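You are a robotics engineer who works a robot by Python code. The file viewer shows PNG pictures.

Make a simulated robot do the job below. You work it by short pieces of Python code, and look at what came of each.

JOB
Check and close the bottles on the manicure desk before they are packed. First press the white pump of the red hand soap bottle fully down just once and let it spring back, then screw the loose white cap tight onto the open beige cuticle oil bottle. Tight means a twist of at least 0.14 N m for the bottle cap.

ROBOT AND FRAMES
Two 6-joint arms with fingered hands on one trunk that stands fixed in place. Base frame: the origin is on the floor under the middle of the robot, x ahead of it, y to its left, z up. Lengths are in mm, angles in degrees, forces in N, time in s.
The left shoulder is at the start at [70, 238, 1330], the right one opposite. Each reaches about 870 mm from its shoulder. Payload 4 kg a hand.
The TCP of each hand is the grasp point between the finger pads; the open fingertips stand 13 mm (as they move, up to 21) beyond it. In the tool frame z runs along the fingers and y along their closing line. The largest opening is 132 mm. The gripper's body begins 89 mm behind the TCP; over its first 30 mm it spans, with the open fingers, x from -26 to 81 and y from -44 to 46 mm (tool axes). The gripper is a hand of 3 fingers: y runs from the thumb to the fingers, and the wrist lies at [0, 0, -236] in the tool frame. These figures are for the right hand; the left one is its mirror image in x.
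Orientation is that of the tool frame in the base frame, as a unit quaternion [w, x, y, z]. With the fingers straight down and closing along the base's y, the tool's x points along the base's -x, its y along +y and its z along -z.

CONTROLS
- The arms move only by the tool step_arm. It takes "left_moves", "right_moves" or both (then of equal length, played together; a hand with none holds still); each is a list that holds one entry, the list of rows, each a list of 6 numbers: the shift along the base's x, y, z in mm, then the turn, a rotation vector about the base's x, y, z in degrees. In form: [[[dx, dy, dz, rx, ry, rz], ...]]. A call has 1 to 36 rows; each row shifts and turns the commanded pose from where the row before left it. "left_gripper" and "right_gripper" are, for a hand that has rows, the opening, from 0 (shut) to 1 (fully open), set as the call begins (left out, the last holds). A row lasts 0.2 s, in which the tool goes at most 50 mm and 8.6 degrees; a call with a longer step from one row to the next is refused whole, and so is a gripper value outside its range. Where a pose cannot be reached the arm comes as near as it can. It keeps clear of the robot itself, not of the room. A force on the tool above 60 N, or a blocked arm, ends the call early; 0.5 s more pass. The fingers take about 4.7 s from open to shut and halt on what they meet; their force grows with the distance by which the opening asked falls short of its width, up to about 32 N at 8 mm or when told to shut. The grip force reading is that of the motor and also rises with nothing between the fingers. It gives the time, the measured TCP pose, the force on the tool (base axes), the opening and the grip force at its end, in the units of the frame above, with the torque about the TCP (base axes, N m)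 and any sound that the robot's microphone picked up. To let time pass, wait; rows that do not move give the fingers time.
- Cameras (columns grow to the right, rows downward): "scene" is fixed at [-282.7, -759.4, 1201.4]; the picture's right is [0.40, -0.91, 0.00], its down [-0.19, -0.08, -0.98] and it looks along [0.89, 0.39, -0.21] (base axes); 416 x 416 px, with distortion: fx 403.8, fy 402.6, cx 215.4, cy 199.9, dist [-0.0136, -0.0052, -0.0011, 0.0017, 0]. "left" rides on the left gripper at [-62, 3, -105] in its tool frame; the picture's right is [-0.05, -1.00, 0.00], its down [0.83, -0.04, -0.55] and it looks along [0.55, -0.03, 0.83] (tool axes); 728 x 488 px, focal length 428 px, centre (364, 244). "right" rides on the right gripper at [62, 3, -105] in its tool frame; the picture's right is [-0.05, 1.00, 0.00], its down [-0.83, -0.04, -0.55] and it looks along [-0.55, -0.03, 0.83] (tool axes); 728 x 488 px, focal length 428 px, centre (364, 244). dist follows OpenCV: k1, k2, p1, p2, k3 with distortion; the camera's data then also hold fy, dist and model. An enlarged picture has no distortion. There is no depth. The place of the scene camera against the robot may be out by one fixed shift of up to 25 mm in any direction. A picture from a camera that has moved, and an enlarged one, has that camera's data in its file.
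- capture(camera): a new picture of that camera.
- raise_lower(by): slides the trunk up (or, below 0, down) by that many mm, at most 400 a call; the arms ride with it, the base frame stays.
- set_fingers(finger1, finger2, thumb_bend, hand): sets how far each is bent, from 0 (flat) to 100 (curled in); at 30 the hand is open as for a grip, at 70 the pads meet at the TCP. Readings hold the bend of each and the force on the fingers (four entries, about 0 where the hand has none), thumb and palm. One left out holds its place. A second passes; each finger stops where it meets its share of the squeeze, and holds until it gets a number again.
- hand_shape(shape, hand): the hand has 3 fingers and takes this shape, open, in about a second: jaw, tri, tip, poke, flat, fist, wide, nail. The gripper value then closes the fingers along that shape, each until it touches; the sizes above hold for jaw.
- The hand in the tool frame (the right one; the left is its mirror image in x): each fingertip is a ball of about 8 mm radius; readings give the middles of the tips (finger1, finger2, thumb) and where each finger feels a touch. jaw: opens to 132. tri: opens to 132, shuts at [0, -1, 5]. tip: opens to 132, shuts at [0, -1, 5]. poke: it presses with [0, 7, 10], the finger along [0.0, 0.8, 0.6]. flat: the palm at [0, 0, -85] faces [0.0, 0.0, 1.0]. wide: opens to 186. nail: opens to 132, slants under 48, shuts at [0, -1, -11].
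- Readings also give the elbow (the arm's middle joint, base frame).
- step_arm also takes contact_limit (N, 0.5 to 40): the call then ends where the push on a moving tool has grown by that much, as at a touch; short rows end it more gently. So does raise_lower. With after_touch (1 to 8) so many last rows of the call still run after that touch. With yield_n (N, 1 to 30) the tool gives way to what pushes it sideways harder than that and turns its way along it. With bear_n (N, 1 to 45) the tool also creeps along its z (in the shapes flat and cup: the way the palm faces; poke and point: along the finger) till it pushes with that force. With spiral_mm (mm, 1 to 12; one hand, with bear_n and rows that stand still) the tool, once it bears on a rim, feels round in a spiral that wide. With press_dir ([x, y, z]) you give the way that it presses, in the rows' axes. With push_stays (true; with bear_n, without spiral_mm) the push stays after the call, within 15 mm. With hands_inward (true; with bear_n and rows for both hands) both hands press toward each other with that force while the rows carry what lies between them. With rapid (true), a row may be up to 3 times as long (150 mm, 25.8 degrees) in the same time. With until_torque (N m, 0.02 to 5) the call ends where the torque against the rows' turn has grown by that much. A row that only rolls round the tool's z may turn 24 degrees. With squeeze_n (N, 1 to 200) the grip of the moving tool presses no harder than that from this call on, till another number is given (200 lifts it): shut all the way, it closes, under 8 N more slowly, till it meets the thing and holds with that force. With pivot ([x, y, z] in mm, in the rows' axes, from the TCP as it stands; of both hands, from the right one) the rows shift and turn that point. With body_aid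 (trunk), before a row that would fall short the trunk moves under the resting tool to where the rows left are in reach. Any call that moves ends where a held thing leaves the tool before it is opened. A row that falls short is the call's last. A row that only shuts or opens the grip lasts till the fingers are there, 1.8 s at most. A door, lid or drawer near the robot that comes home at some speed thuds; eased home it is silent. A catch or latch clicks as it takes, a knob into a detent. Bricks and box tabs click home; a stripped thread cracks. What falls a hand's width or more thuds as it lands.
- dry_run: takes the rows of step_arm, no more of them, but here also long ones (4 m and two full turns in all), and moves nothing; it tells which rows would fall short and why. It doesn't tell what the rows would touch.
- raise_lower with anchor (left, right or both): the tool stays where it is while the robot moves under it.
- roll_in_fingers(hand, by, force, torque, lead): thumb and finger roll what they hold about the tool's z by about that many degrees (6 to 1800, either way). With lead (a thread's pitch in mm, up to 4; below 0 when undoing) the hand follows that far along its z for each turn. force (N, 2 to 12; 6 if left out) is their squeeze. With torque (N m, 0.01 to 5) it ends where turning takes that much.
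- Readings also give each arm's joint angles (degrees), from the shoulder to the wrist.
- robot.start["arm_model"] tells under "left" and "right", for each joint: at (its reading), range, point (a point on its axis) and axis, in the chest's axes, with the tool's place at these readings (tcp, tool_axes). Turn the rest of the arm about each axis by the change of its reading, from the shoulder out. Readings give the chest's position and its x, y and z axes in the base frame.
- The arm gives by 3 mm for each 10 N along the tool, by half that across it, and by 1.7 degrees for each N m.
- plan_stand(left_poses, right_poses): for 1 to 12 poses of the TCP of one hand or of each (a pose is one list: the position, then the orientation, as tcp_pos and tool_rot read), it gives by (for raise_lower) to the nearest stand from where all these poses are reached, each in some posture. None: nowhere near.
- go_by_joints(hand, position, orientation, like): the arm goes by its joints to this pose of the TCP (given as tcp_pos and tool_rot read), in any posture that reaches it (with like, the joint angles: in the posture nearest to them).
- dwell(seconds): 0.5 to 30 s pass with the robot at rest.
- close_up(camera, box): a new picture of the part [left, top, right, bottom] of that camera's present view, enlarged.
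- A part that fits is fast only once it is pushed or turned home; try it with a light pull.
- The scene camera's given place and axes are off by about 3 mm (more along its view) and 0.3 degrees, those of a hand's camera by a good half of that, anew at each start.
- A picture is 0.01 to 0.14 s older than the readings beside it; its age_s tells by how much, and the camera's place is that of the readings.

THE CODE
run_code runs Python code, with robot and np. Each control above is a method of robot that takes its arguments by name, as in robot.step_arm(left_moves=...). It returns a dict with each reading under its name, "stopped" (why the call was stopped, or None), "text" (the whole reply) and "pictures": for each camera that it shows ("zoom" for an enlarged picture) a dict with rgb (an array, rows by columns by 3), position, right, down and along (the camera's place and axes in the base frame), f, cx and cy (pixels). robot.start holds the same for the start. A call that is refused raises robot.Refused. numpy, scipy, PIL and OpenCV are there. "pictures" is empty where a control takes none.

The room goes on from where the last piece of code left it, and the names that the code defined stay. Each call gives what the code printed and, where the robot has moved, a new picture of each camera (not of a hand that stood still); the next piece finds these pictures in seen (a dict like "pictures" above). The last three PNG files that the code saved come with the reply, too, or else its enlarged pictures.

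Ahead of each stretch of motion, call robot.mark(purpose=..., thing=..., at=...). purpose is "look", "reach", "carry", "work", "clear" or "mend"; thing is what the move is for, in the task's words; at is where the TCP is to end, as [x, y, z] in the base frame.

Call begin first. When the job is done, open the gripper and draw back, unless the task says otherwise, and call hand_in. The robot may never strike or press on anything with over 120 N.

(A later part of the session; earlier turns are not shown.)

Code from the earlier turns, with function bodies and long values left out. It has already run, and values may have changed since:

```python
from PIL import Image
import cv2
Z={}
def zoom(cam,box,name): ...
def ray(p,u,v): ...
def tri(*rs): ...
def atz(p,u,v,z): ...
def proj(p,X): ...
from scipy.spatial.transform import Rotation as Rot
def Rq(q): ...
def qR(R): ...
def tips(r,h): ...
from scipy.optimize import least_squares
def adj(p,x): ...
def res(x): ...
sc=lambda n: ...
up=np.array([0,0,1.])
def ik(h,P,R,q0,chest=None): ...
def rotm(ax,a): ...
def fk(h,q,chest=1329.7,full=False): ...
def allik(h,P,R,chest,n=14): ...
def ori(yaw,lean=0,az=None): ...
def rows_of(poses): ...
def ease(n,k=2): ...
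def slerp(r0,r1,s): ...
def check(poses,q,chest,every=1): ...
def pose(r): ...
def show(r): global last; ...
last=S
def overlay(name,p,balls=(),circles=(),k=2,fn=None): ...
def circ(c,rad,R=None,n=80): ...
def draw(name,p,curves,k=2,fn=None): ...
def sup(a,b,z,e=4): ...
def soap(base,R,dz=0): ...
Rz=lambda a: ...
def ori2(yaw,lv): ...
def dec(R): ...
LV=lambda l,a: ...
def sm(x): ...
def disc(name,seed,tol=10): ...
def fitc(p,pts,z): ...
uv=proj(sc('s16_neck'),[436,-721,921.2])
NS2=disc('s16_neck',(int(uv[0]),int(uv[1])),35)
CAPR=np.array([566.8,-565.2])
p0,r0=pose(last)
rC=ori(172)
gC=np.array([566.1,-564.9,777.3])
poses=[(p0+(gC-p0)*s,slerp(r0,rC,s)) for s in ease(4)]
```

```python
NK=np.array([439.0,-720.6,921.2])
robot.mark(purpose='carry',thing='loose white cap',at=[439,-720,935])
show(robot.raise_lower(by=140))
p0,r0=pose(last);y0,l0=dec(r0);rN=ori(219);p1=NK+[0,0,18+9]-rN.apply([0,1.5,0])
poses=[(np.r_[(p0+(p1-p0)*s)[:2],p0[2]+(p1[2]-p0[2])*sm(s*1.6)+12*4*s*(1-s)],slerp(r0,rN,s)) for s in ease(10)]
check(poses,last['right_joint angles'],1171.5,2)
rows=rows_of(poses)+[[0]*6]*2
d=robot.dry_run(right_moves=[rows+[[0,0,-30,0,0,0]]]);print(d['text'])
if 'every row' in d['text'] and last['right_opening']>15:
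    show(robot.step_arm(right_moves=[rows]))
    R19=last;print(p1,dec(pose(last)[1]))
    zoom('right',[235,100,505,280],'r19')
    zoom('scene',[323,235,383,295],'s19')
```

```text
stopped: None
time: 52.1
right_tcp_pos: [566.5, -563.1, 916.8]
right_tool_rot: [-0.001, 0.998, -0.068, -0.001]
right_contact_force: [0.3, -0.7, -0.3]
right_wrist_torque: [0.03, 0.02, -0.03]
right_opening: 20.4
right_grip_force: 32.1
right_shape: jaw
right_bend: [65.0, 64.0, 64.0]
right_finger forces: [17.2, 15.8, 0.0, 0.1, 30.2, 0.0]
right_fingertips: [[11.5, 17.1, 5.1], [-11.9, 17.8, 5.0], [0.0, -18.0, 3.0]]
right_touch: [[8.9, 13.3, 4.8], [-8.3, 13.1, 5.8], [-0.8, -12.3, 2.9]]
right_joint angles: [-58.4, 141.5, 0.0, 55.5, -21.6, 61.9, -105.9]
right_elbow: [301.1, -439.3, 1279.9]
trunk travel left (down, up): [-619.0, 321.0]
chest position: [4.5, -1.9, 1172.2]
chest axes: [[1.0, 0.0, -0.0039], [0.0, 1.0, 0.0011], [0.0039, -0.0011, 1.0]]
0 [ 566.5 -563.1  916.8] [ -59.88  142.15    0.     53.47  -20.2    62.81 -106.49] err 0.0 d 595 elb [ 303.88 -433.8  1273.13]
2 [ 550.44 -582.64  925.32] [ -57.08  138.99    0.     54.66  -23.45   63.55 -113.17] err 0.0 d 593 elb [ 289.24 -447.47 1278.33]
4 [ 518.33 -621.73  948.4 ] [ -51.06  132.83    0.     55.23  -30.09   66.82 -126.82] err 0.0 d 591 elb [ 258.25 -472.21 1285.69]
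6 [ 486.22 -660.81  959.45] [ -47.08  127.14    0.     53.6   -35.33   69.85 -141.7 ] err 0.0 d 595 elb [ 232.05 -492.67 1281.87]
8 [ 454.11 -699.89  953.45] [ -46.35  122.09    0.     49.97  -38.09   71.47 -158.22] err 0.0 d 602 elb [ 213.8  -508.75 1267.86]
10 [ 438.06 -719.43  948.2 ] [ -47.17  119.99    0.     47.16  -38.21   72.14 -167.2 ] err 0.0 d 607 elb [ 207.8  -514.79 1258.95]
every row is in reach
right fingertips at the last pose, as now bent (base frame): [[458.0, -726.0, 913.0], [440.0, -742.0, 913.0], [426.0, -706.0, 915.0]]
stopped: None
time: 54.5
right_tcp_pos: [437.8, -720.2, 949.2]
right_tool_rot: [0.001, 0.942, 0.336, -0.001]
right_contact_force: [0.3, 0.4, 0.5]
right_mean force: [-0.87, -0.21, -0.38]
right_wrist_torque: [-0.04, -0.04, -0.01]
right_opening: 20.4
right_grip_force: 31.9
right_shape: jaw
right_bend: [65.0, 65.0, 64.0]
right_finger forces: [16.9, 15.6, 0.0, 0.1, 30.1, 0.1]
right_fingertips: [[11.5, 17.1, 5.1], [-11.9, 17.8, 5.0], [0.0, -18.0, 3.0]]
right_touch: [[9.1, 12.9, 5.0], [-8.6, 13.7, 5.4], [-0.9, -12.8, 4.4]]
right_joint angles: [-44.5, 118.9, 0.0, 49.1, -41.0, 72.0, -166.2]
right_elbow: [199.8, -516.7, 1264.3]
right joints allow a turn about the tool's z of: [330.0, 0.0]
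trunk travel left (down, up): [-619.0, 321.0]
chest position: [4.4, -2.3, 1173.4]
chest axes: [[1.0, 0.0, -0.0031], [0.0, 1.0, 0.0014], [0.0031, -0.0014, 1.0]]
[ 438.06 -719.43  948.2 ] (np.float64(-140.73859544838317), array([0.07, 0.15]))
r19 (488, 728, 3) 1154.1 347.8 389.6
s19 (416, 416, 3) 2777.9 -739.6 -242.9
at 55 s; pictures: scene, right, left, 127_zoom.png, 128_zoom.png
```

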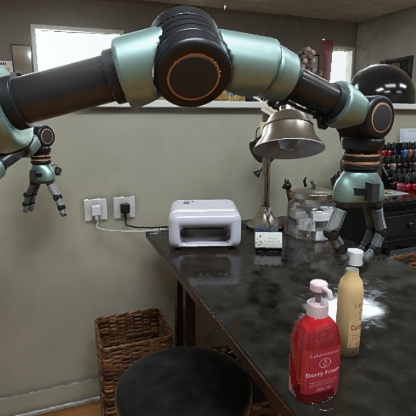

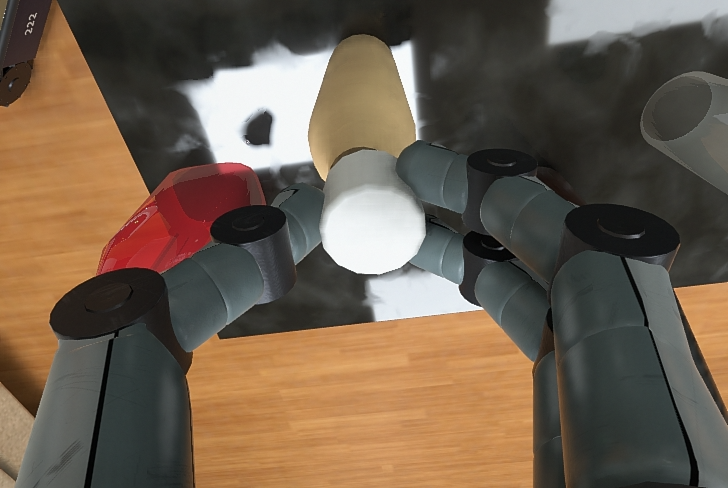

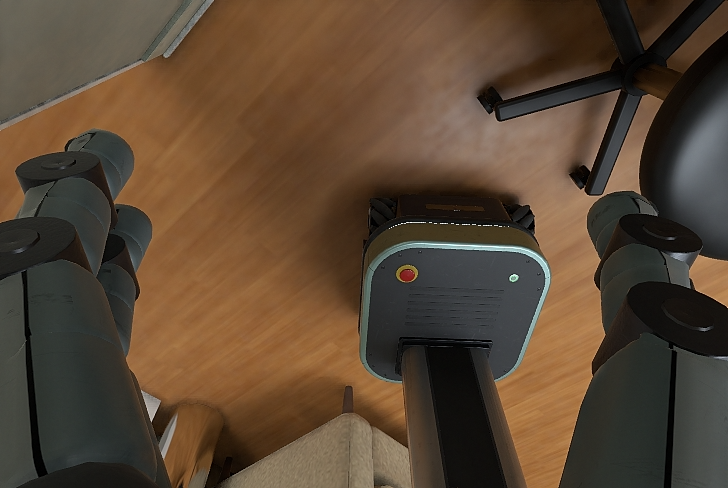

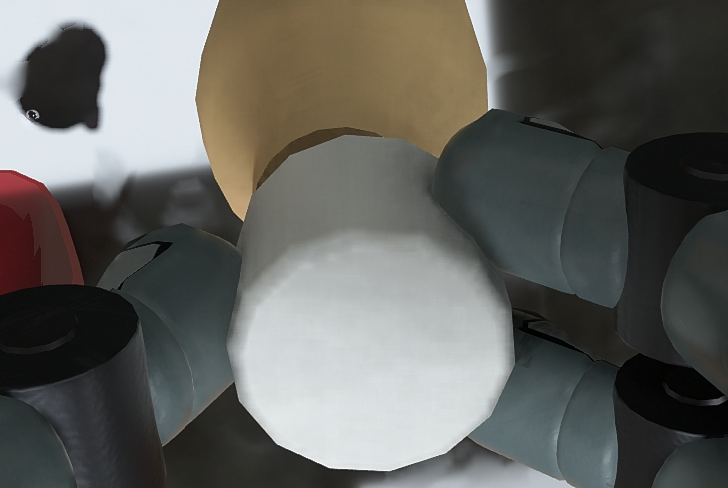

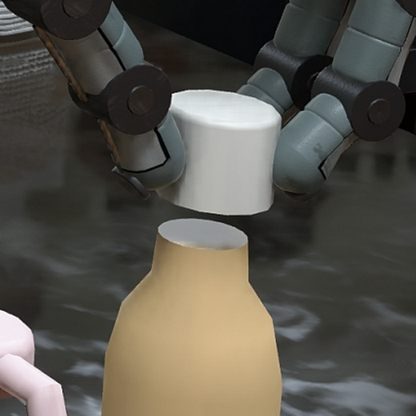

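```python
def rres(p,pts,c,n,rad):
    out=[]
    for u,v in pts:
        o,d=ray(p,u,v);X=o+d*((c-o)@n)/(d@n);e=X-c;L=np.linalg.norm(e);t=np.cross(n,e/L)
        m=np.cross(t,d);m/=np.linalg.norm(m);out.append((L-rad)*abs(m@(e/L)))
    return out
capb_r=[(254,192),(290,154),(344,135),(400,138),(438,158)]
capt_r=[(227,345),(239,402),(276,448),(330,469),(388,470),(445,454),(488,419),(514,364),(511,303)]
neck_r=[(257,186),(267,163),(290,142),(318,130),(348,127),(378,134)]
capb_s=[(162,198),(178,206),(200,212),(226,215),(250,214.5),(268,209),(273,203)]
capt_s=[(172,95),(186,90),(207,89.5),(233,92),(258,98),(275,107),(282,117)]
neck_s=[(157.5,229),(165,222),(190,218.5),(220,222),(241,231),(248,240),(240,247),(215,249.5),(185,246),(165,238)]
def f(x):
    n=np.array([x[3],x[4],1.]);n/=np.linalg.norm(n);cb=x[:3];nk=x[5:8]
    ps=dict(sc('s19'));ps['position']=ps['position']+x[8:11]
    r=rres(Z['r19'],capb_r,cb,n,x[11])+rres(Z['r19'],capt_r,cb+n*x[12],n,x[11])+rres(Z['r19'],neck_r,nk,up,11.25)
    r+=rres(ps,capb_s,cb,n,x[11])+rres(ps,capt_s,cb+n*(x[12]+0.7),n,x[11])+rres(ps,neck_s,nk,up,11.25)
    return np.r_[np.array(r)/0.15,x[8:11]/2,(x[11]-14.55)/.15,(x[12]-22.3)/.5,(nk[2]-921.2)/1.5]
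s=least_squares(f,np.r_[439,-721,931,0,0,439,-720,921,0,0,0,14.5,22.3]);x=s.x
print('cap bottom',x[:3],'tilt deg',np.degrees(x[3:5]),'neck',x[5:8],'shift',x[8:11],x[11:],np.std(s.fun))
print('neck - cap',x[5:8]-x[:3]);cov=np.linalg.inv(s.jac.T@s.jac);print(np.sqrt(np.diag(cov)))
p0,r0=pose(last);print('cap in tool',r0.inv().apply(x[:3]-p0))
n=np.array([x[3],x[4],1.]);n/=np.linalg.norm(n);Rn=Rot.from_rotvec(np.cross(up,n))
cs=[circ(x[:3],x[11],Rn),circ(x[:3]+n*x[12],x[11],Rn),circ(x[5:8],11.25),circ(x[5:8]-[0,0,40],23)]
draw('r19',Z['r19'],cs,fn='a.png');X19=x
```

```text
cap bottom [ 440.44 -721.58  932.65] tilt deg [ 0.79 -1.25] neck [ 439.07 -719.71  922.16] shift [-2.15  2.35  1.58] [14.52 22.88] 0.9933028796287895
neck - cap [ -1.38   1.87 -10.5 ]
[0.24 0.16 0.44 0.01 0.01 0.17 0.13 0.47 1.75 0.22 0.59 0.07 0.19]
cap in tool [ 1.21  2.72 16.55]
at 55 s; pictures: a.png
```

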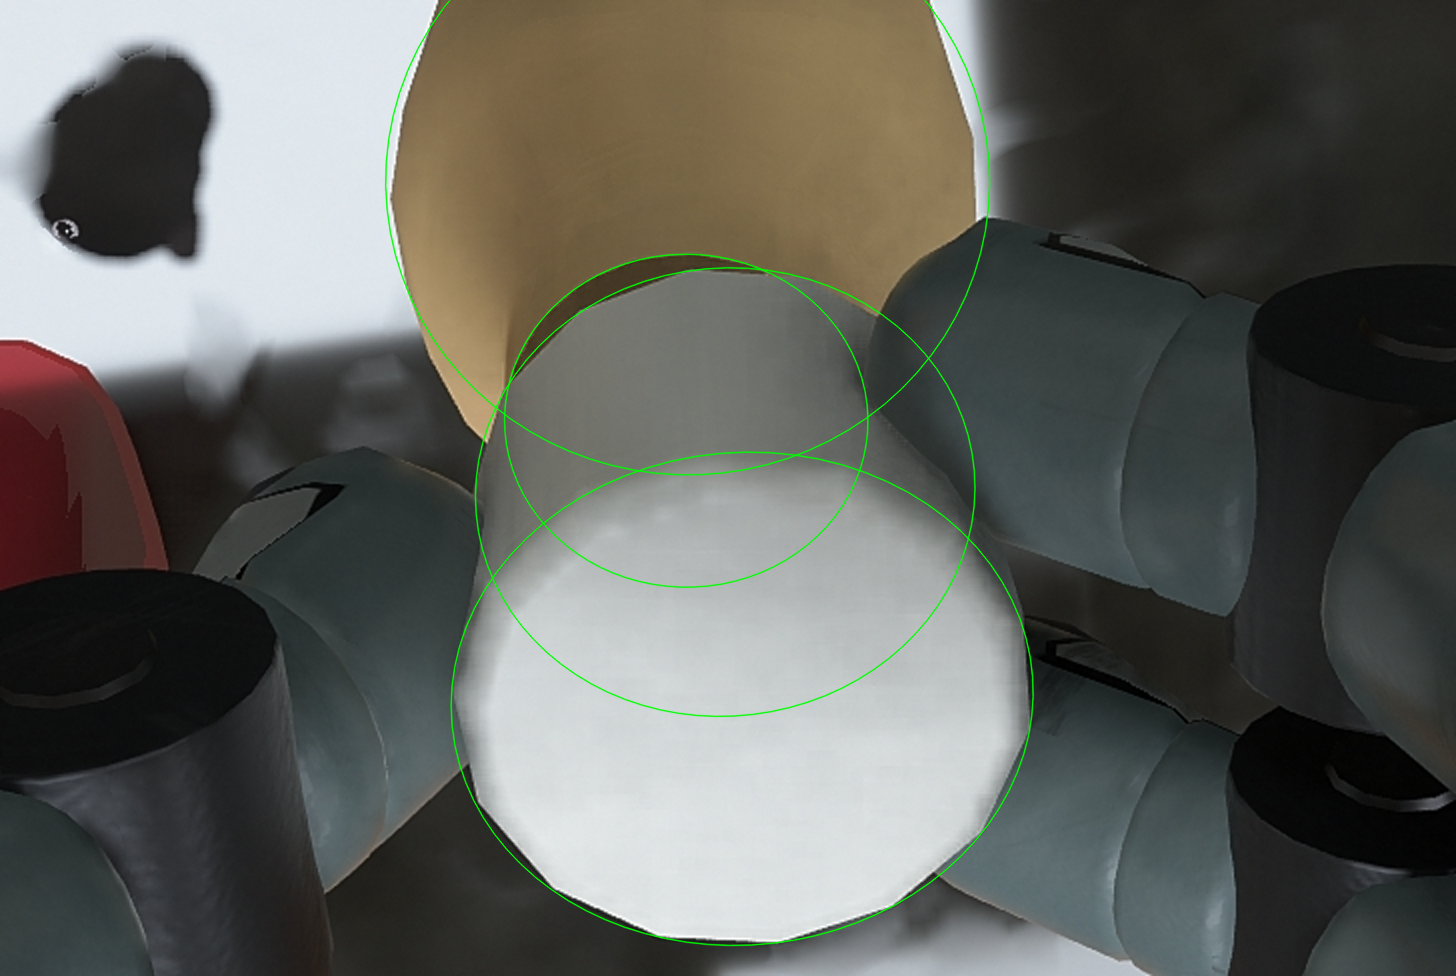

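```python
rows=[[-0.8,1.0,-2,0,0,0],[-0.7,1.0,-3,0,0,0],[0,0,-3,0,0,0]]+[[0,0,-1.5,0,0,0]]*13
show(robot.step_arm(right_moves=[rows],contact_limit=3.0))
R20=last
zoom('right',[235,60,505,280],'r20')
zoom('scene',[323,240,383,300],'s20')
```

```text
stopped: stopped in row 13 (right hand): the force on the tool changed by as much as was asked; the commanded pose now lies on the row's line, as far along as the tool got
time: 57.6
right_tcp_pos: [435.7, -718.6, 929.8]
right_tool_rot: [0.0, 0.942, 0.335, 0.003]
right_contact_force: [-0.4, 0.1, 3.2]
right_wrist_torque: [-0.05, -0.04, -0.02]
right_opening: 20.2
right_grip_force: 31.9
right_shape: jaw
right_bend: [65.0, 65.0, 64.0]
right_finger forces: [17.0, 15.5, 0.1, 0.0, 30.2, 0.1]
right_fingertips: [[11.5, 17.1, 5.1], [-11.7, 17.0, 5.1], [0.0, -17.2, 3.8]]
right_touch: [[8.7, 13.2, 5.2], [-8.0, 13.1, 5.4], [-0.9, -13.2, 4.1]]
right_joint angles: [-45.7, 118.1, 0.0, 50.8, -40.8, 69.2, -165.9]
right_elbow: [198.0, -519.6, 1254.3]
right joints allow a turn about the tool's z of: [330.0, 0.0]
trunk travel left (down, up): [-619.0, 321.0]
chest position: [4.1, -1.9, 1173.4]
chest axes: [[1.0, 0.0, -0.0028], [0.0, 1.0, 0.001], [0.0028, -0.001, 1.0]]
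stopped in row 13 (right hand): the force on the tool changed by as much as was asked; the commanded pose now lies on the row's line, as far along as the tool got
r20 (488, 728, 3) 949.5 350.7 408.1
s20 (416, 416, 3) 2777.9 -739.6 -277.5
at 58 s; pictures: scene, right, 131_zoom.png, 132_zoom.png
```

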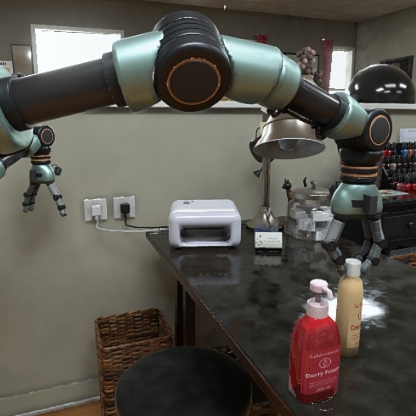

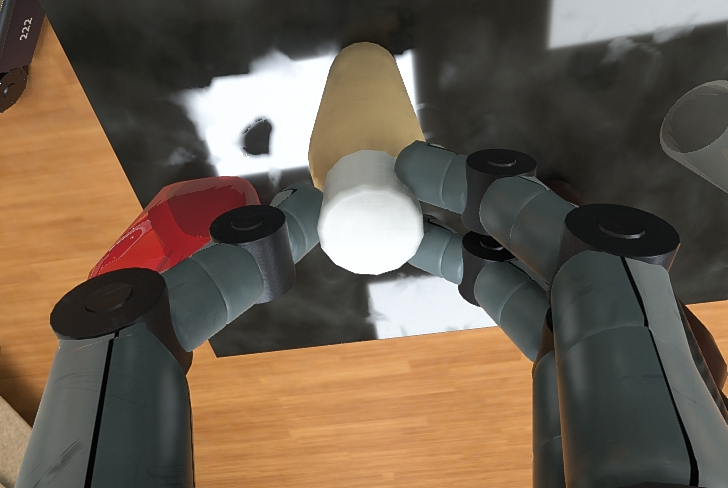

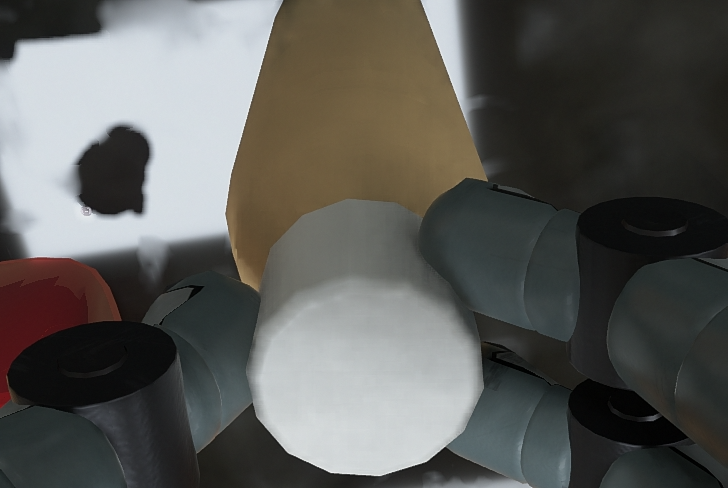

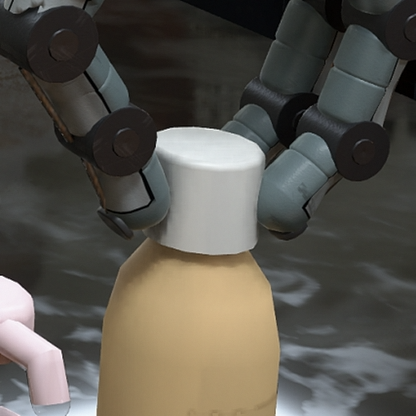

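```python
from scipy.ndimage import map_coordinates,gaussian_filter1d
def sil(name,p,zs,c=np.array([439.0,-722.3])):
    im=Z[name]['rgb'].astype(float);g=im[...,0]-im[...,2];out=[]
    d=np.r_[c-p['position'][:2],0];d/=np.linalg.norm(d);t=np.array([d[1],-d[0],0])
    for z in zs:
        s=np.arange(-30,30,.05);uv=proj(p,np.r_[c,z]+np.outer(s,t))
        v=np.mean([map_coordinates(g,[uv[:,1]-.5+k,uv[:,0]-.5],order=1) for k in (-2,-1,0,1,2)],0);dv=gaussian_filter1d(v,10,order=1)
        L=s[(s<-18)&(s>-27)][np.argmax(dv[(s<-18)&(s>-27)])];R=s[(s>18)&(s<27)][np.argmin(dv[(s>18)&(s<27)])]
        out.append((z,round(L,2),round(R,2),round((L+R)/2,2)))
    return np.array(out),t
def unwrap(name,p,c=np.array([439.0,-722.3])):
    az=np.radians(np.arange(100,266,.25));zs=np.arange(880,765,-.25)
    A,Zz=np.meshgrid(az,zs);X=np.stack([c[0]+22.8*np.cos(A),c[1]+22.8*np.sin(A),Zz],-1);uv=proj(p,X).astype(np.float32)
    return cv2.remap(Z[name]['rgb'],uv[...,0]-.5,uv[...,1]-.5,cv2.INTER_LINEAR)
zoom('scene',[296,252,406,362],'s20b')
zs=(878,870,860,850,790,775)
print(sil('s16',sc('s16'),zs));print(sil('s20b',sc('s20b'),zs))
zoom('right',[235,20,505,200],'r20b')
print(sil('r20b',Z['r20b'],(875,860,840,820,800,780,768),np.array([439,-719.7])))
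Image.fromarray(np.hstack([Z['s16']['rgb'],Z['s20b']['rgb']])).resize((1664,832),Image.BICUBIC).save('a.png')
draw('r20b',Z['r20b'],[circ([439,-719.7,762],22.5),circ([439,-719.7,880],22.5)],fn='b.png')
```

```text
s20b (416, 416, 3) 1508.9 -300.3 -195.5
(array([[878.  , -22.  ,  22.1 ,   0.05],
       [870.  , -22.  ,  22.2 ,   0.1 ],
       [860.  , -21.9 ,  22.1 ,   0.1 ],
       [850.  , -22.  ,  22.05,   0.03],
       [790.  , -22.85,  22.2 ,  -0.32],
       [775.  , -27.  ,  21.95,  -2.52]]), array([ 0.07, -1.  ,  0.  ]))
(array([[878.  , -22.55,  21.55,  -0.5 ],
       [870.  , -22.6 ,  21.6 ,  -0.5 ],
       [860.  , -22.6 ,  21.6 ,  -0.5 ],
       [850.  , -22.55,  21.5 ,  -0.52],
       [790.  , -23.15,  21.35,  -0.9 ],
       [775.  , -27.  ,  21.05,  -2.97]]), array([ 0.07, -1.  ,  0.  ]))
r20b (488, 728, 3) 1154.1 347.8 605.3
(array([[875.  , -20.25,  23.65,   1.7 ],
       [860.  , -22.3 ,  24.25,   0.98],
       [840.  , -22.15,  24.3 ,   1.08],
       [820.  , -22.05,  24.35,   1.15],
       [800.  , -22.  ,  24.4 ,   1.2 ],
       [780.  , -21.9 ,  24.45,   1.28],
       [768.  , -21.85,  24.5 ,   1.33]]), array([-0.63,  0.78,  0.  ]))
at 58 s; pictures: a.png, b.png
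```

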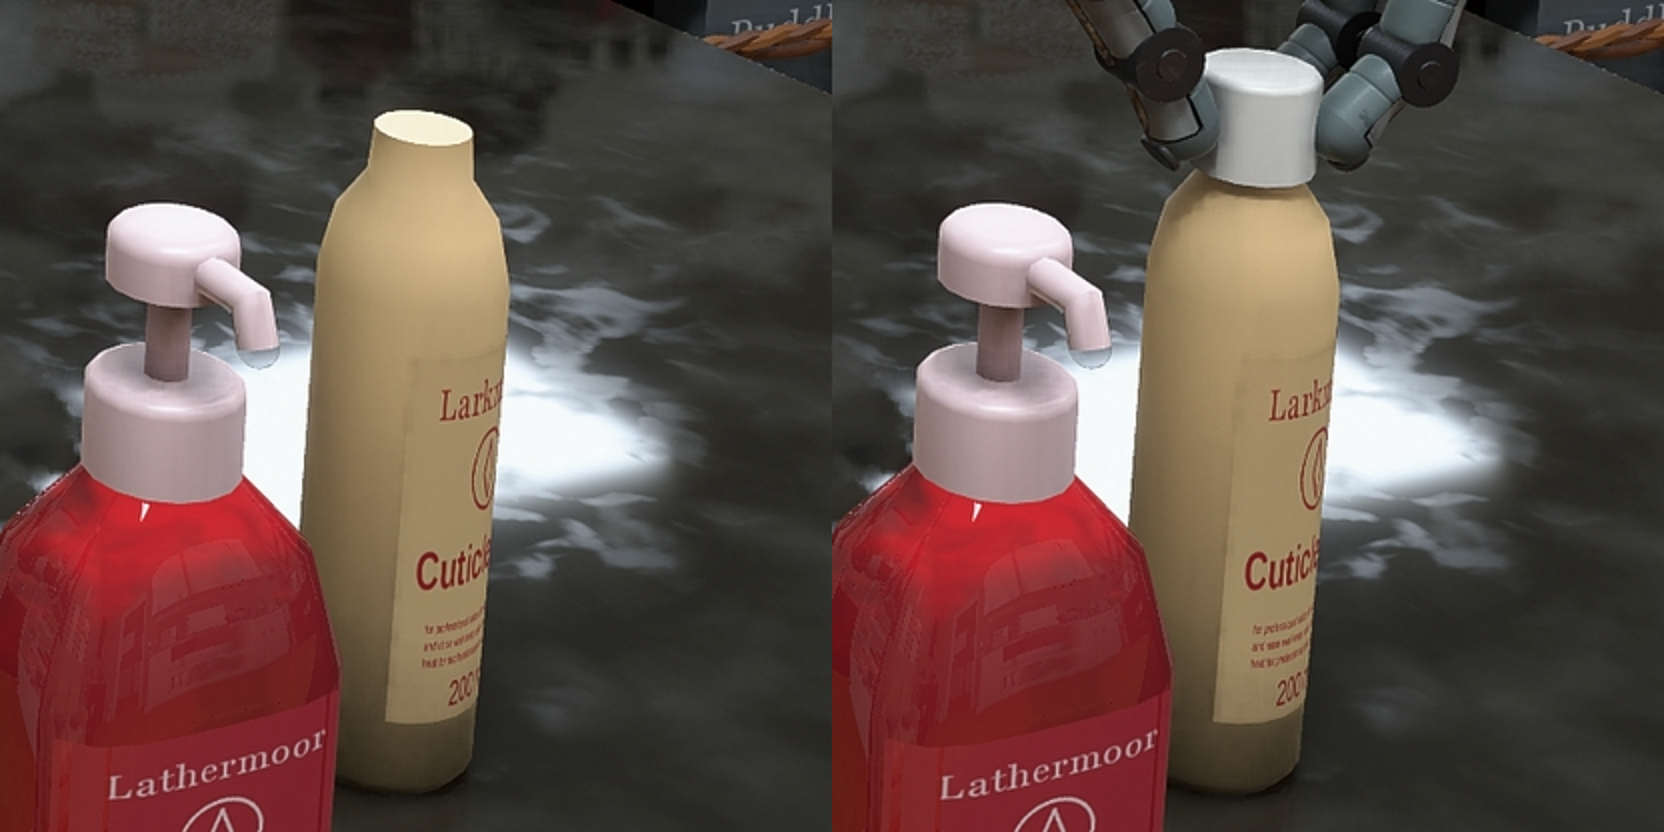

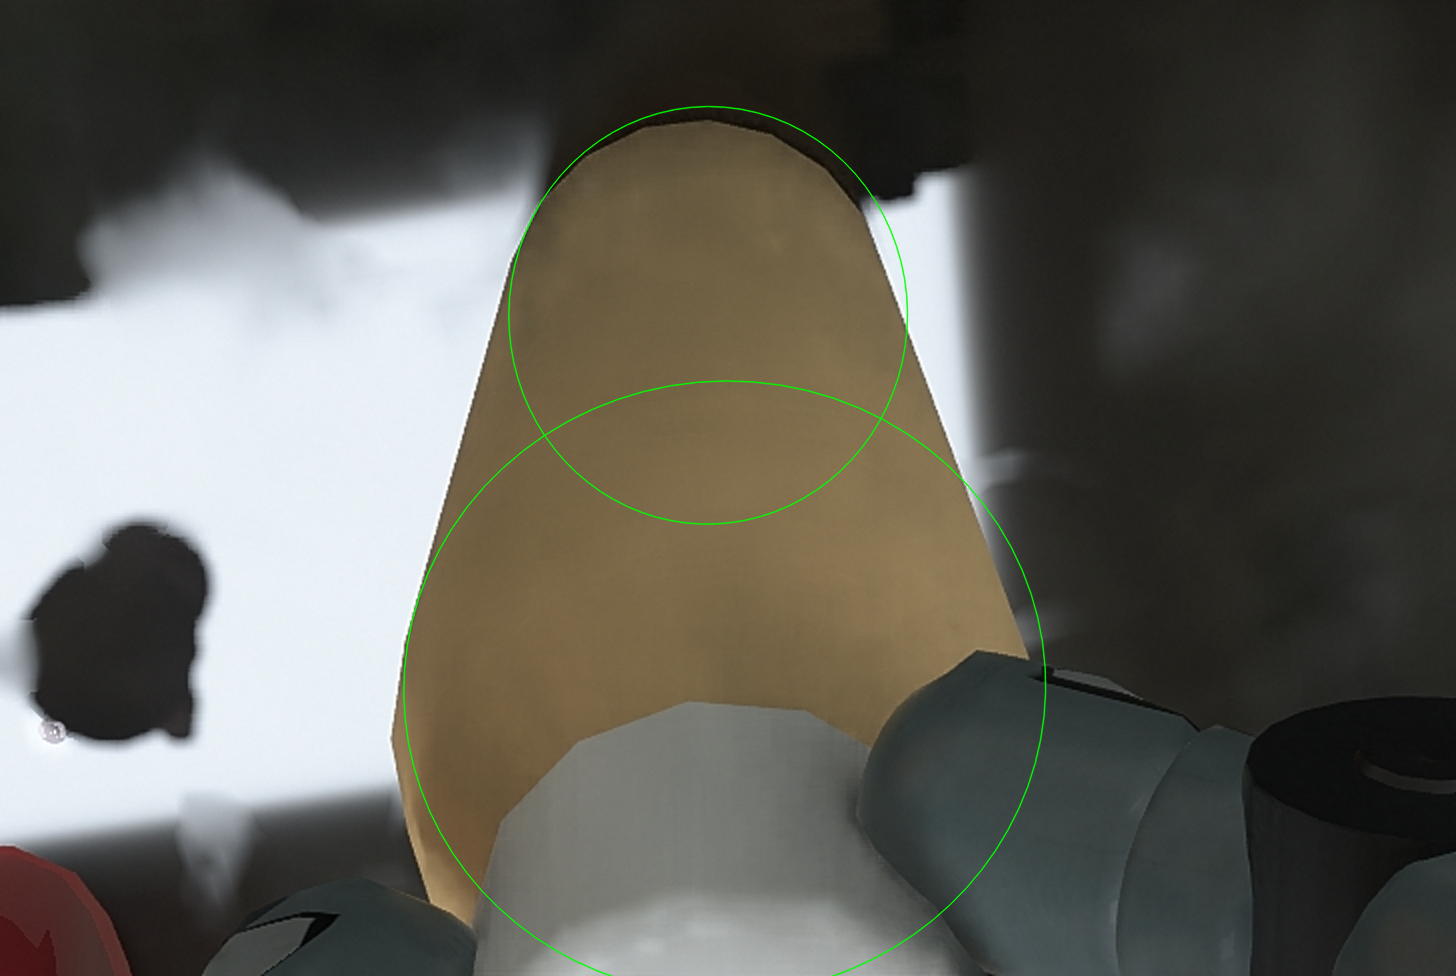

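```python
capT=np.array([0.2,1.7,0])
def label_turn(name):
    o,t=sil(name,sc(name),(870,860,850));c=np.array([439.0,-722.3])+t[:2]*o[:,3].mean()
    a=unwrap('s16',sc('s16')).astype(np.float32);b=unwrap(name,sc(name),c).astype(np.float32)
    fa=(a[...,0]-a[...,1])/(a[...,0]+10);fb=(b[...,0]-b[...,1])/(b[...,0]+10)
    T=fa[70:330,410:560];m=cv2.matchTemplate(fb,T,cv2.TM_CCOEFF_NORMED);j,i=np.unravel_index(m.argmax(),m.shape)
    return (i-410)*.25,(j-70)*.25,float(m.max())
def look(tag):
    zoom('scene',[296,252,406,362],'s'+tag);zoom('scene',[323,240,383,300],'sc'+tag)
    print(sil('s'+tag,sc('s'+tag),(878,860,850,790))[0][:,[0,2,3]].T,'label turn',label_turn('s'+tag),dec(pose(last)[1]))
    Image.fromarray(np.hstack([Z['s'+tag]['rgb'],Z['sc'+tag]['rgb']])).resize((1248,624),Image.BICUBIC).save('a.png')
print(label_turn('s20b'))
p0,r0=pose(last)
robot.mark(purpose='work',thing='white cap on the beige cuticle oil bottle',at=[437,-720,926])
rows=[[0,0,0,0,0,-3],[0,0,0,0,0,-6]]+[[0,0,0,0,0,-8.5]]*12
show(robot.step_arm(right_moves=[rows],bear_n=12,until_torque=0.12,pivot=[float(x) for x in r0.apply(capT)]))
look('21')
```

```text
(np.float64(-0.75), np.float64(0.0), 0.9724489450454712)
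stopped: None
time: 60.9
right_tcp_pos: [438.6, -718.5, 927.7]
right_tool_rot: [0.003, 0.811, -0.585, 0.002]
right_contact_force: [-1.6, -1.5, 12.2]
right_wrist_torque: [-0.03, 0.07, 0.03]
right_opening: 20.5
right_grip_force: 32.5
right_shape: jaw
right_bend: [65.0, 65.0, 64.0]
right_finger forces: [19.2, 16.6, 0.0, 0.0, 31.4, 0.0]
right_fingertips: [[11.5, 17.1, 5.1], [-12.3, 16.7, 4.5], [0.0, -17.2, 3.8]]
right_touch: [[9.0, 12.8, 4.3], [-8.6, 13.7, 3.9], [-1.5, -12.9, 4.2]]
right_joint angles: [-48.6, 119.4, 0.0, 49.1, -38.5, 68.9, -55.8]
right_elbow: [207.8, -517.9, 1256.6]
right joints allow a turn about the tool's z of: [220.0, -110.0]
trunk travel left (down, up): [-619.0, 321.0]
chest position: [2.1, 0.2, 1172.3]
chest axes: [[1.0, 0.0, -0.0017], [0.0, 1.0, -0.0004], [0.0017, 0.0004, 1.0]]
s21 (416, 416, 3) 1508.9 -300.3 -195.5
sc21 (416, 416, 3) 2777.9 -739.6 -277.5
[[878.   860.   850.   790.  ]
 [ 20.65  20.8   20.7   20.9 ]
 [ -1.37  -1.25  -1.2   -1.17]] label turn (np.float64(-1.25), np.float64(0.0), 0.9751187562942505) (np.float64(108.39178818220186), array([0.02, 0.41]))
at 61 s; pictures: scene, right, a.png
```

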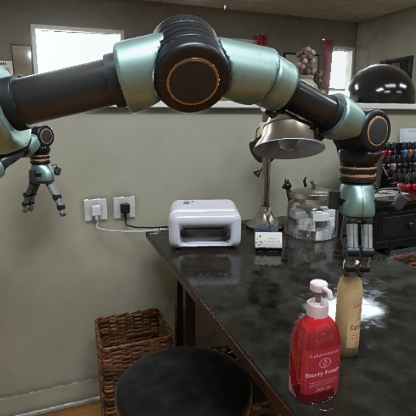

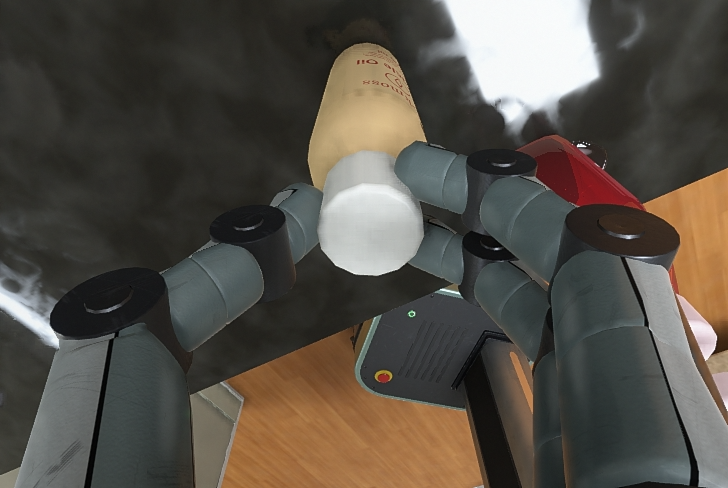

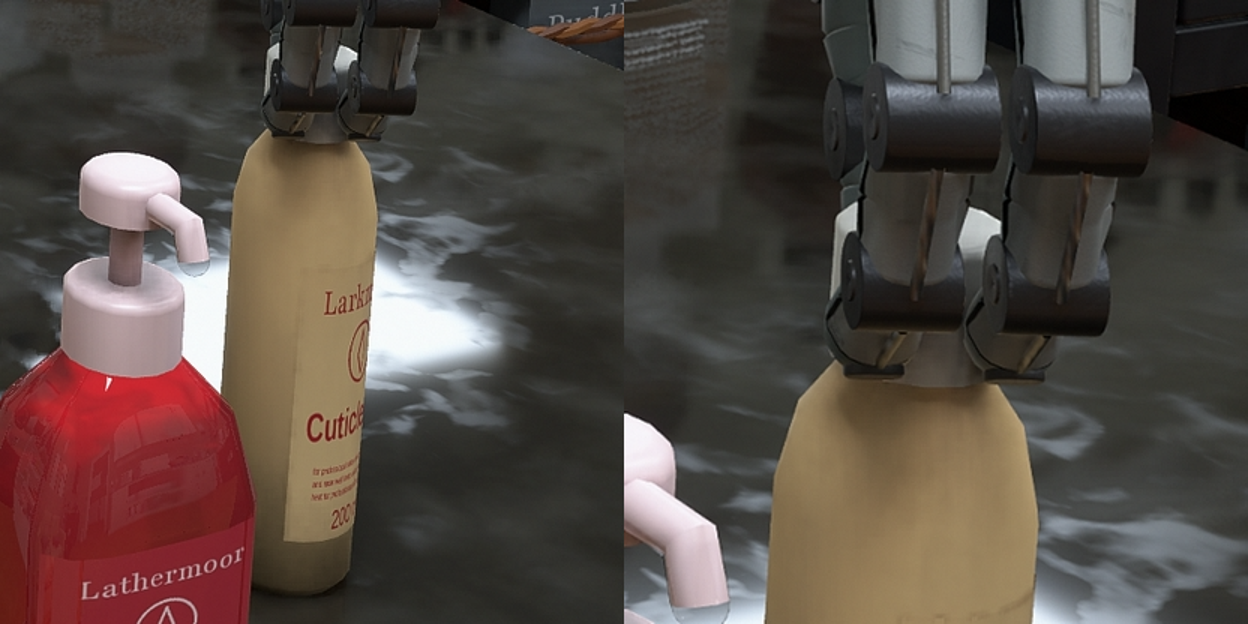

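```python
p0,r0=pose(last)
rows=[[-0.2,-0.25,0,0,0,-5],[-0.2,-0.25,0,0,0,-8.5]]+[[0,0,0,0,0,-8.5]]*13+[[0,0,0,0,0,-6]]*16
print(np.sum(rows,0))
show(robot.step_arm(right_moves=[rows],bear_n=20,until_torque=0.1,pivot=[float(x) for x in r0.apply(capT)]))
look('22')
```

```text
[  -0.4   -0.5    0.     0.     0.  -220. ]
stopped: stopped in row 21 (right hand): the torque grew by the amount asked; the commanded pose is now the measured one
time: 65.9
right_tcp_pos: [440.1, -722.3, 926.7]
right_tool_rot: [0.003, 0.402, 0.916, 0.006]
right_contact_force: [1.1, 1.1, 6.5]
right_wrist_torque: [0.11, -0.07, -0.02]
right_opening: 20.8
right_grip_force: 32.2
right_shape: jaw
right_bend: [65.0, 65.0, 64.0]
right_finger forces: [19.6, 17.0, 0.0, 0.0, 32.1, 0.1]
right_fingertips: [[11.5, 17.1, 5.1], [-12.6, 16.5, 4.7], [0.2, -18.4, 3.2]]
right_touch: [[8.8, 13.2, 5.4], [-8.2, 14.0, 4.5], [-1.3, -11.7, 3.2]]
right_joint angles: [-49.2, 119.1, 0.0, 47.7, -36.5, 69.4, 98.3]
right_elbow: [206.4, -518.9, 1255.6]
right joints allow a turn about the tool's z of: [70.0, -270.0]
trunk travel left (down, up): [-619.0, 321.0]
chest position: [2.0, -0.7, 1171.8]
chest axes: [[1.0, -0.0001, -0.0026], [0.0001, 1.0, 0.0008], [0.0026, -0.0008, 1.0]]
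stopped in row 21 (right hand): the torque grew by the amount asked; the commanded pose is now the measured one
s22 (416, 416, 3) 1508.9 -300.3 -195.5
sc22 (416, 416, 3) 2777.9 -739.6 -277.5
[[878.   860.   850.   790.  ]
 [ 21.75  21.6   21.5   20.8 ]
 [ -0.32  -0.5   -0.55  -1.35]] label turn (np.float64(-13.75), np.float64(-1.75), 0.9340999126434326) (np.float64(-47.38994207718601), array([-0.59, -0.49]))
at 66 s; pictures: scene, right, a.png
```

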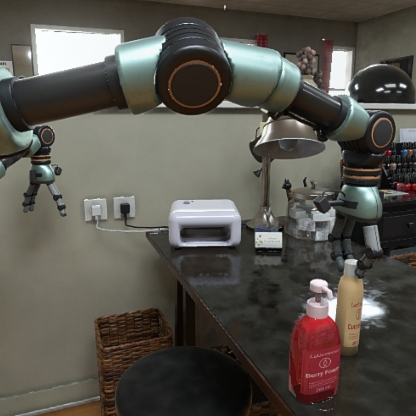

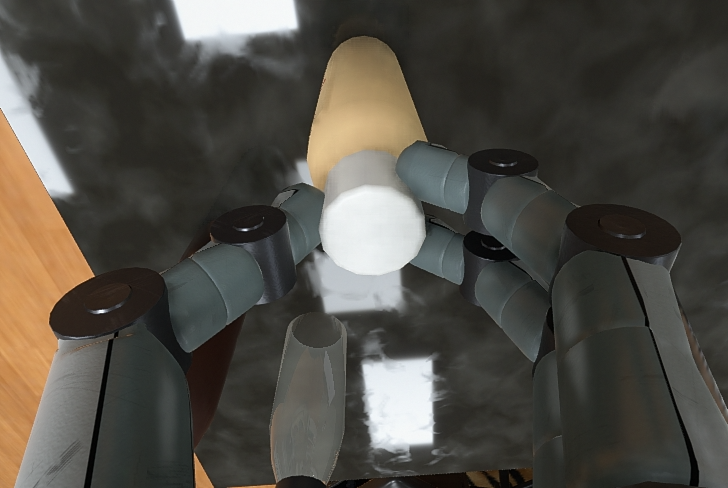

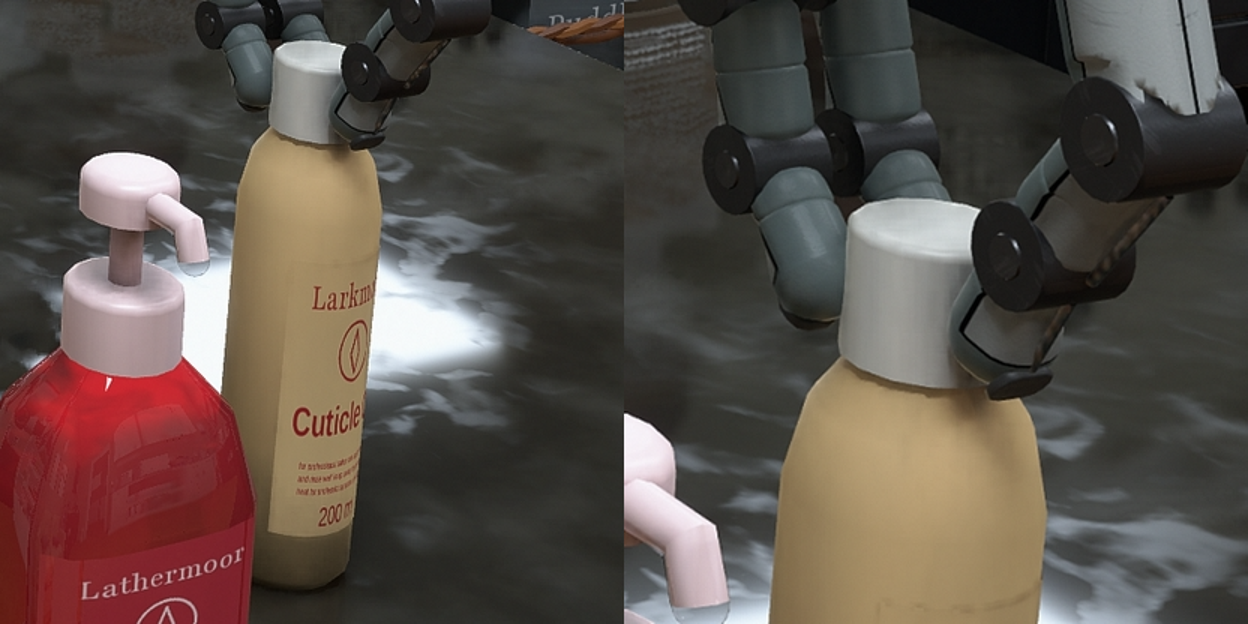

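```python
R22=last
def plumb(tag):
    zoom('right',[235,20,505,200],'r'+tag)
    p0,r0=pose(last);c=(p0+r0.apply(capT))[:2]
    o,t=sil('r'+tag,Z['r'+tag],(865,850,835,820,805,790,775),c);print(o.T,t)
    sl=np.polyfit(o[:,0],o[:,3],1)[0]
    zs=(876,868,860,850,840,830,820,810,800,790,780,772)
    a,ts=sil('s16',sc('s16'),zs);b,_=sil('s'+tag,sc('s'+tag),zs)
    print((b-a)[:,1:3].T)
    ss=np.polyfit(zs,(b-a)[:,2],1)[0]
    v=np.linalg.solve(np.array([t[:2],ts[:2]]),[sl,ss]);print('slopes',sl*165,ss*165,'top minus base',v*165);return v*165
v=plumb('22')
def shift(a,b,box):
    A=cv2.resize(Z[a]['rgb'],None,fx=4,fy=4,interpolation=cv2.INTER_CUBIC).astype(np.float32);B=cv2.resize(Z[b]['rgb'],None,fx=4,fy=4,interpolation=cv2.INTER_CUBIC).astype(np.float32)
    A=A[...,0]-A[...,2];B=B[...,0]-B[...,2];l,t,r,bo=[4*x for x in box]
    m=cv2.matchTemplate(B[t-40:bo+24,l-40:r+40],A[t:bo,l:r],cv2.TM_CCOEFF_NORMED);j,i=np.unravel_index(m.argmax(),m.shape);return (i-40)/4,(j-40)/4
for n in ('s20b','s21','s22'):
    du,dv=shift('s16',n,[176,374,246,404]);print(n,du,dv,'base moved',atz(sc(n),205+du,396+dv,760)-atz(sc(n),205,396,760))
for R in (R20,R22):p,r=pose(R);print(p+r.apply(capT))
Image.fromarray(np.hstack([Z['s21']['rgb'],Z['s22']['rgb']])).resize((1664,832),Image.BICUBIC).save('a.png')
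Image.fromarray(Z['r22']['rgb']).save('b.png')
```

```text
r22 (488, 728, 3) 1154.1 347.8 605.3
[[865.   850.   835.   820.   805.   790.   775.  ]
 [-19.1  -25.3  -25.4  -25.55 -25.65 -25.75 -25.9 ]
 [ 23.3   23.95  24.2   24.35  24.4   24.45  24.6 ]
 [  2.1   -0.67  -0.6   -0.6   -0.62  -0.65  -0.65]] [-0.74 -0.68  0.  ]
[[-0.4  -0.55 -0.7  -0.6  -1.1  -1.   -1.05  0.   -6.75 -0.65 -0.8   0.  ]
 [-0.35 -0.4  -0.5  -0.55 -0.7  -0.9  -1.   -1.1  -1.25 -1.4  -1.5  -1.55]]
slopes 3.2332142857142863 2.035984473892409 top minus base [-2.37 -2.2 ]
s20b -2.0 0.25 base moved [-0.6   0.86  0.  ]
s21 -2.5 0.0 base moved [-0.48  1.11  0.  ]
s22 -3.5 -3.75 base moved [2.54 1.87 0.  ]
[ 436.93 -719.79  929.8 ]
[ 441.22 -721.    926.72]
at 66 s; pictures: a.png, b.png
```

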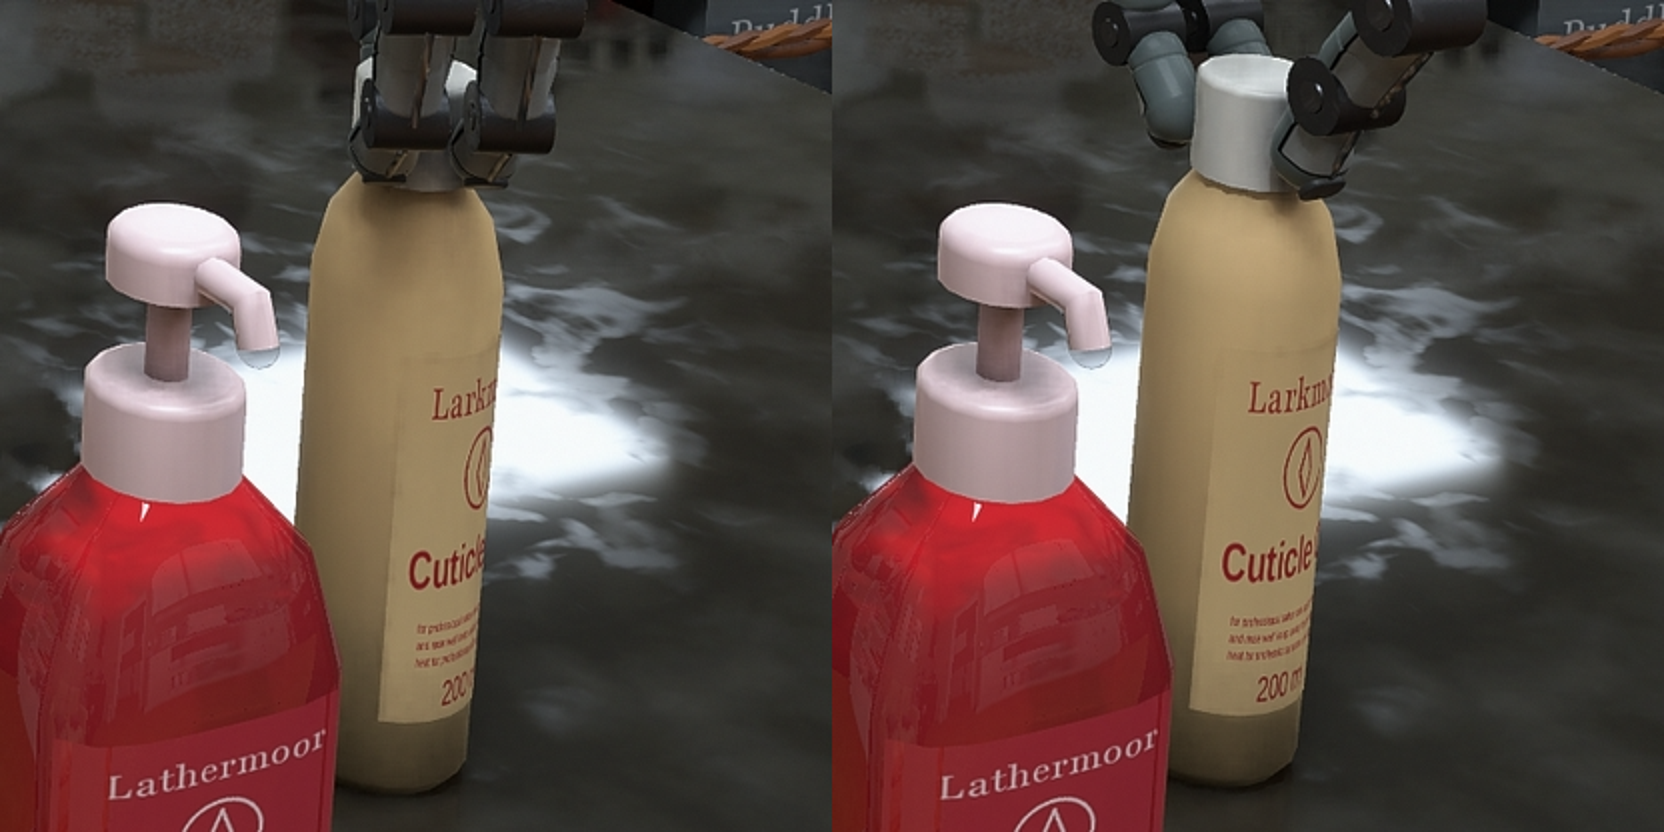

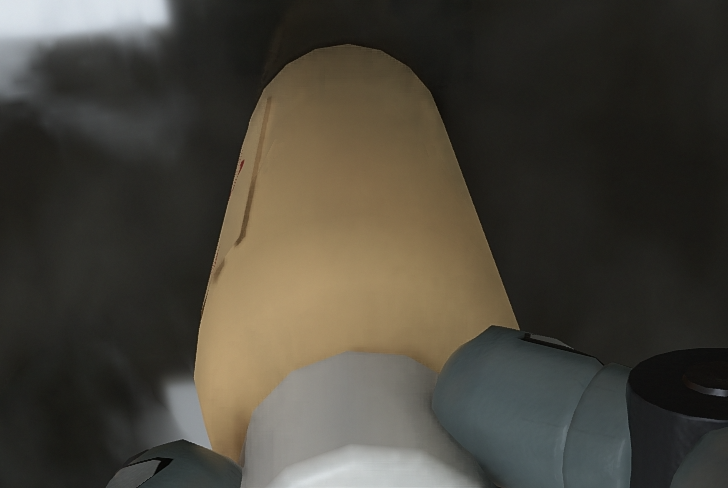

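```python
def cop(r):
    F=np.array(r.get('right_mean force',r['right_contact_force']));T=np.array(r['right_wrist_torque'])*1000;h=r['right_tcp_pos'][2]-760;N=F[2]+2.2
    p,R=pose(r);c=R.apply(capT)
    return np.array([(-T[1]-h*F[0])/N,(T[0]-h*F[1])/N])-c[:2]
rows=[[-0.6,1.0,0,0,0,0],[-0.6,1.0,0,0,0,0]]+[[0]*6]*6
show(robot.step_arm(right_moves=[rows],bear_n=28,press_dir=[0,0,-1],push_stays=True))
print('cop',cop(last));look('23')
```

```text
stopped: None
time: 67.7
right_tcp_pos: [438.5, -719.3, 925.4]
right_tool_rot: [0.008, 0.402, 0.916, 0.003]
right_contact_force: [-2.4, -1.0, 27.3]
right_mean force: [-1.88, -1.02, 26.05]
right_still pressing with: 28
right_wrist_torque: [0.07, -0.03, -0.01]
right_opening: 21.7
right_grip_force: 32.0
right_shape: jaw
right_bend: [65.0, 65.0, 63.0]
right_finger forces: [20.6, 17.9, 0.0, 0.0, 37.6, 0.1]
right_fingertips: [[11.5, 17.1, 5.1], [-11.4, 16.8, 3.8], [0.2, -18.4, 3.2]]
right_touch: [[8.8, 12.8, 4.1], [-7.8, 13.7, 4.2], [-0.8, -12.6, 3.2]]
right_joint angles: [-49.8, 119.1, 0.0, 48.1, -36.4, 68.2, 98.5]
right_elbow: [208.0, -517.1, 1250.6]
right joints allow a turn about the tool's z of: [70.0, -270.0]
trunk travel left (down, up): [-619.0, 321.0]
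chest position: [1.4, 1.6, 1172.1]
chest axes: [[1.0, 0.0, 0.0], [0.0, 1.0, -0.0026], [0.0, 0.0026, 1.0]]
cop [10.95  7.15]
s23 (416, 416, 3) 1508.9 -300.3 -195.5
sc23 (416, 416, 3) 2777.9 -739.6 -277.5
[[878.   860.   850.   790.  ]
 [ 19.95  20.1   20.1   20.3 ]
 [ -2.12  -2.    -1.87  -1.72]] label turn (np.float64(-12.5), np.float64(-1.5), 0.9733827114105225) (np.float64(-47.38994207718601), array([-0.98,  0.05]))
at 68 s; pictures: scene, left, a.png
```

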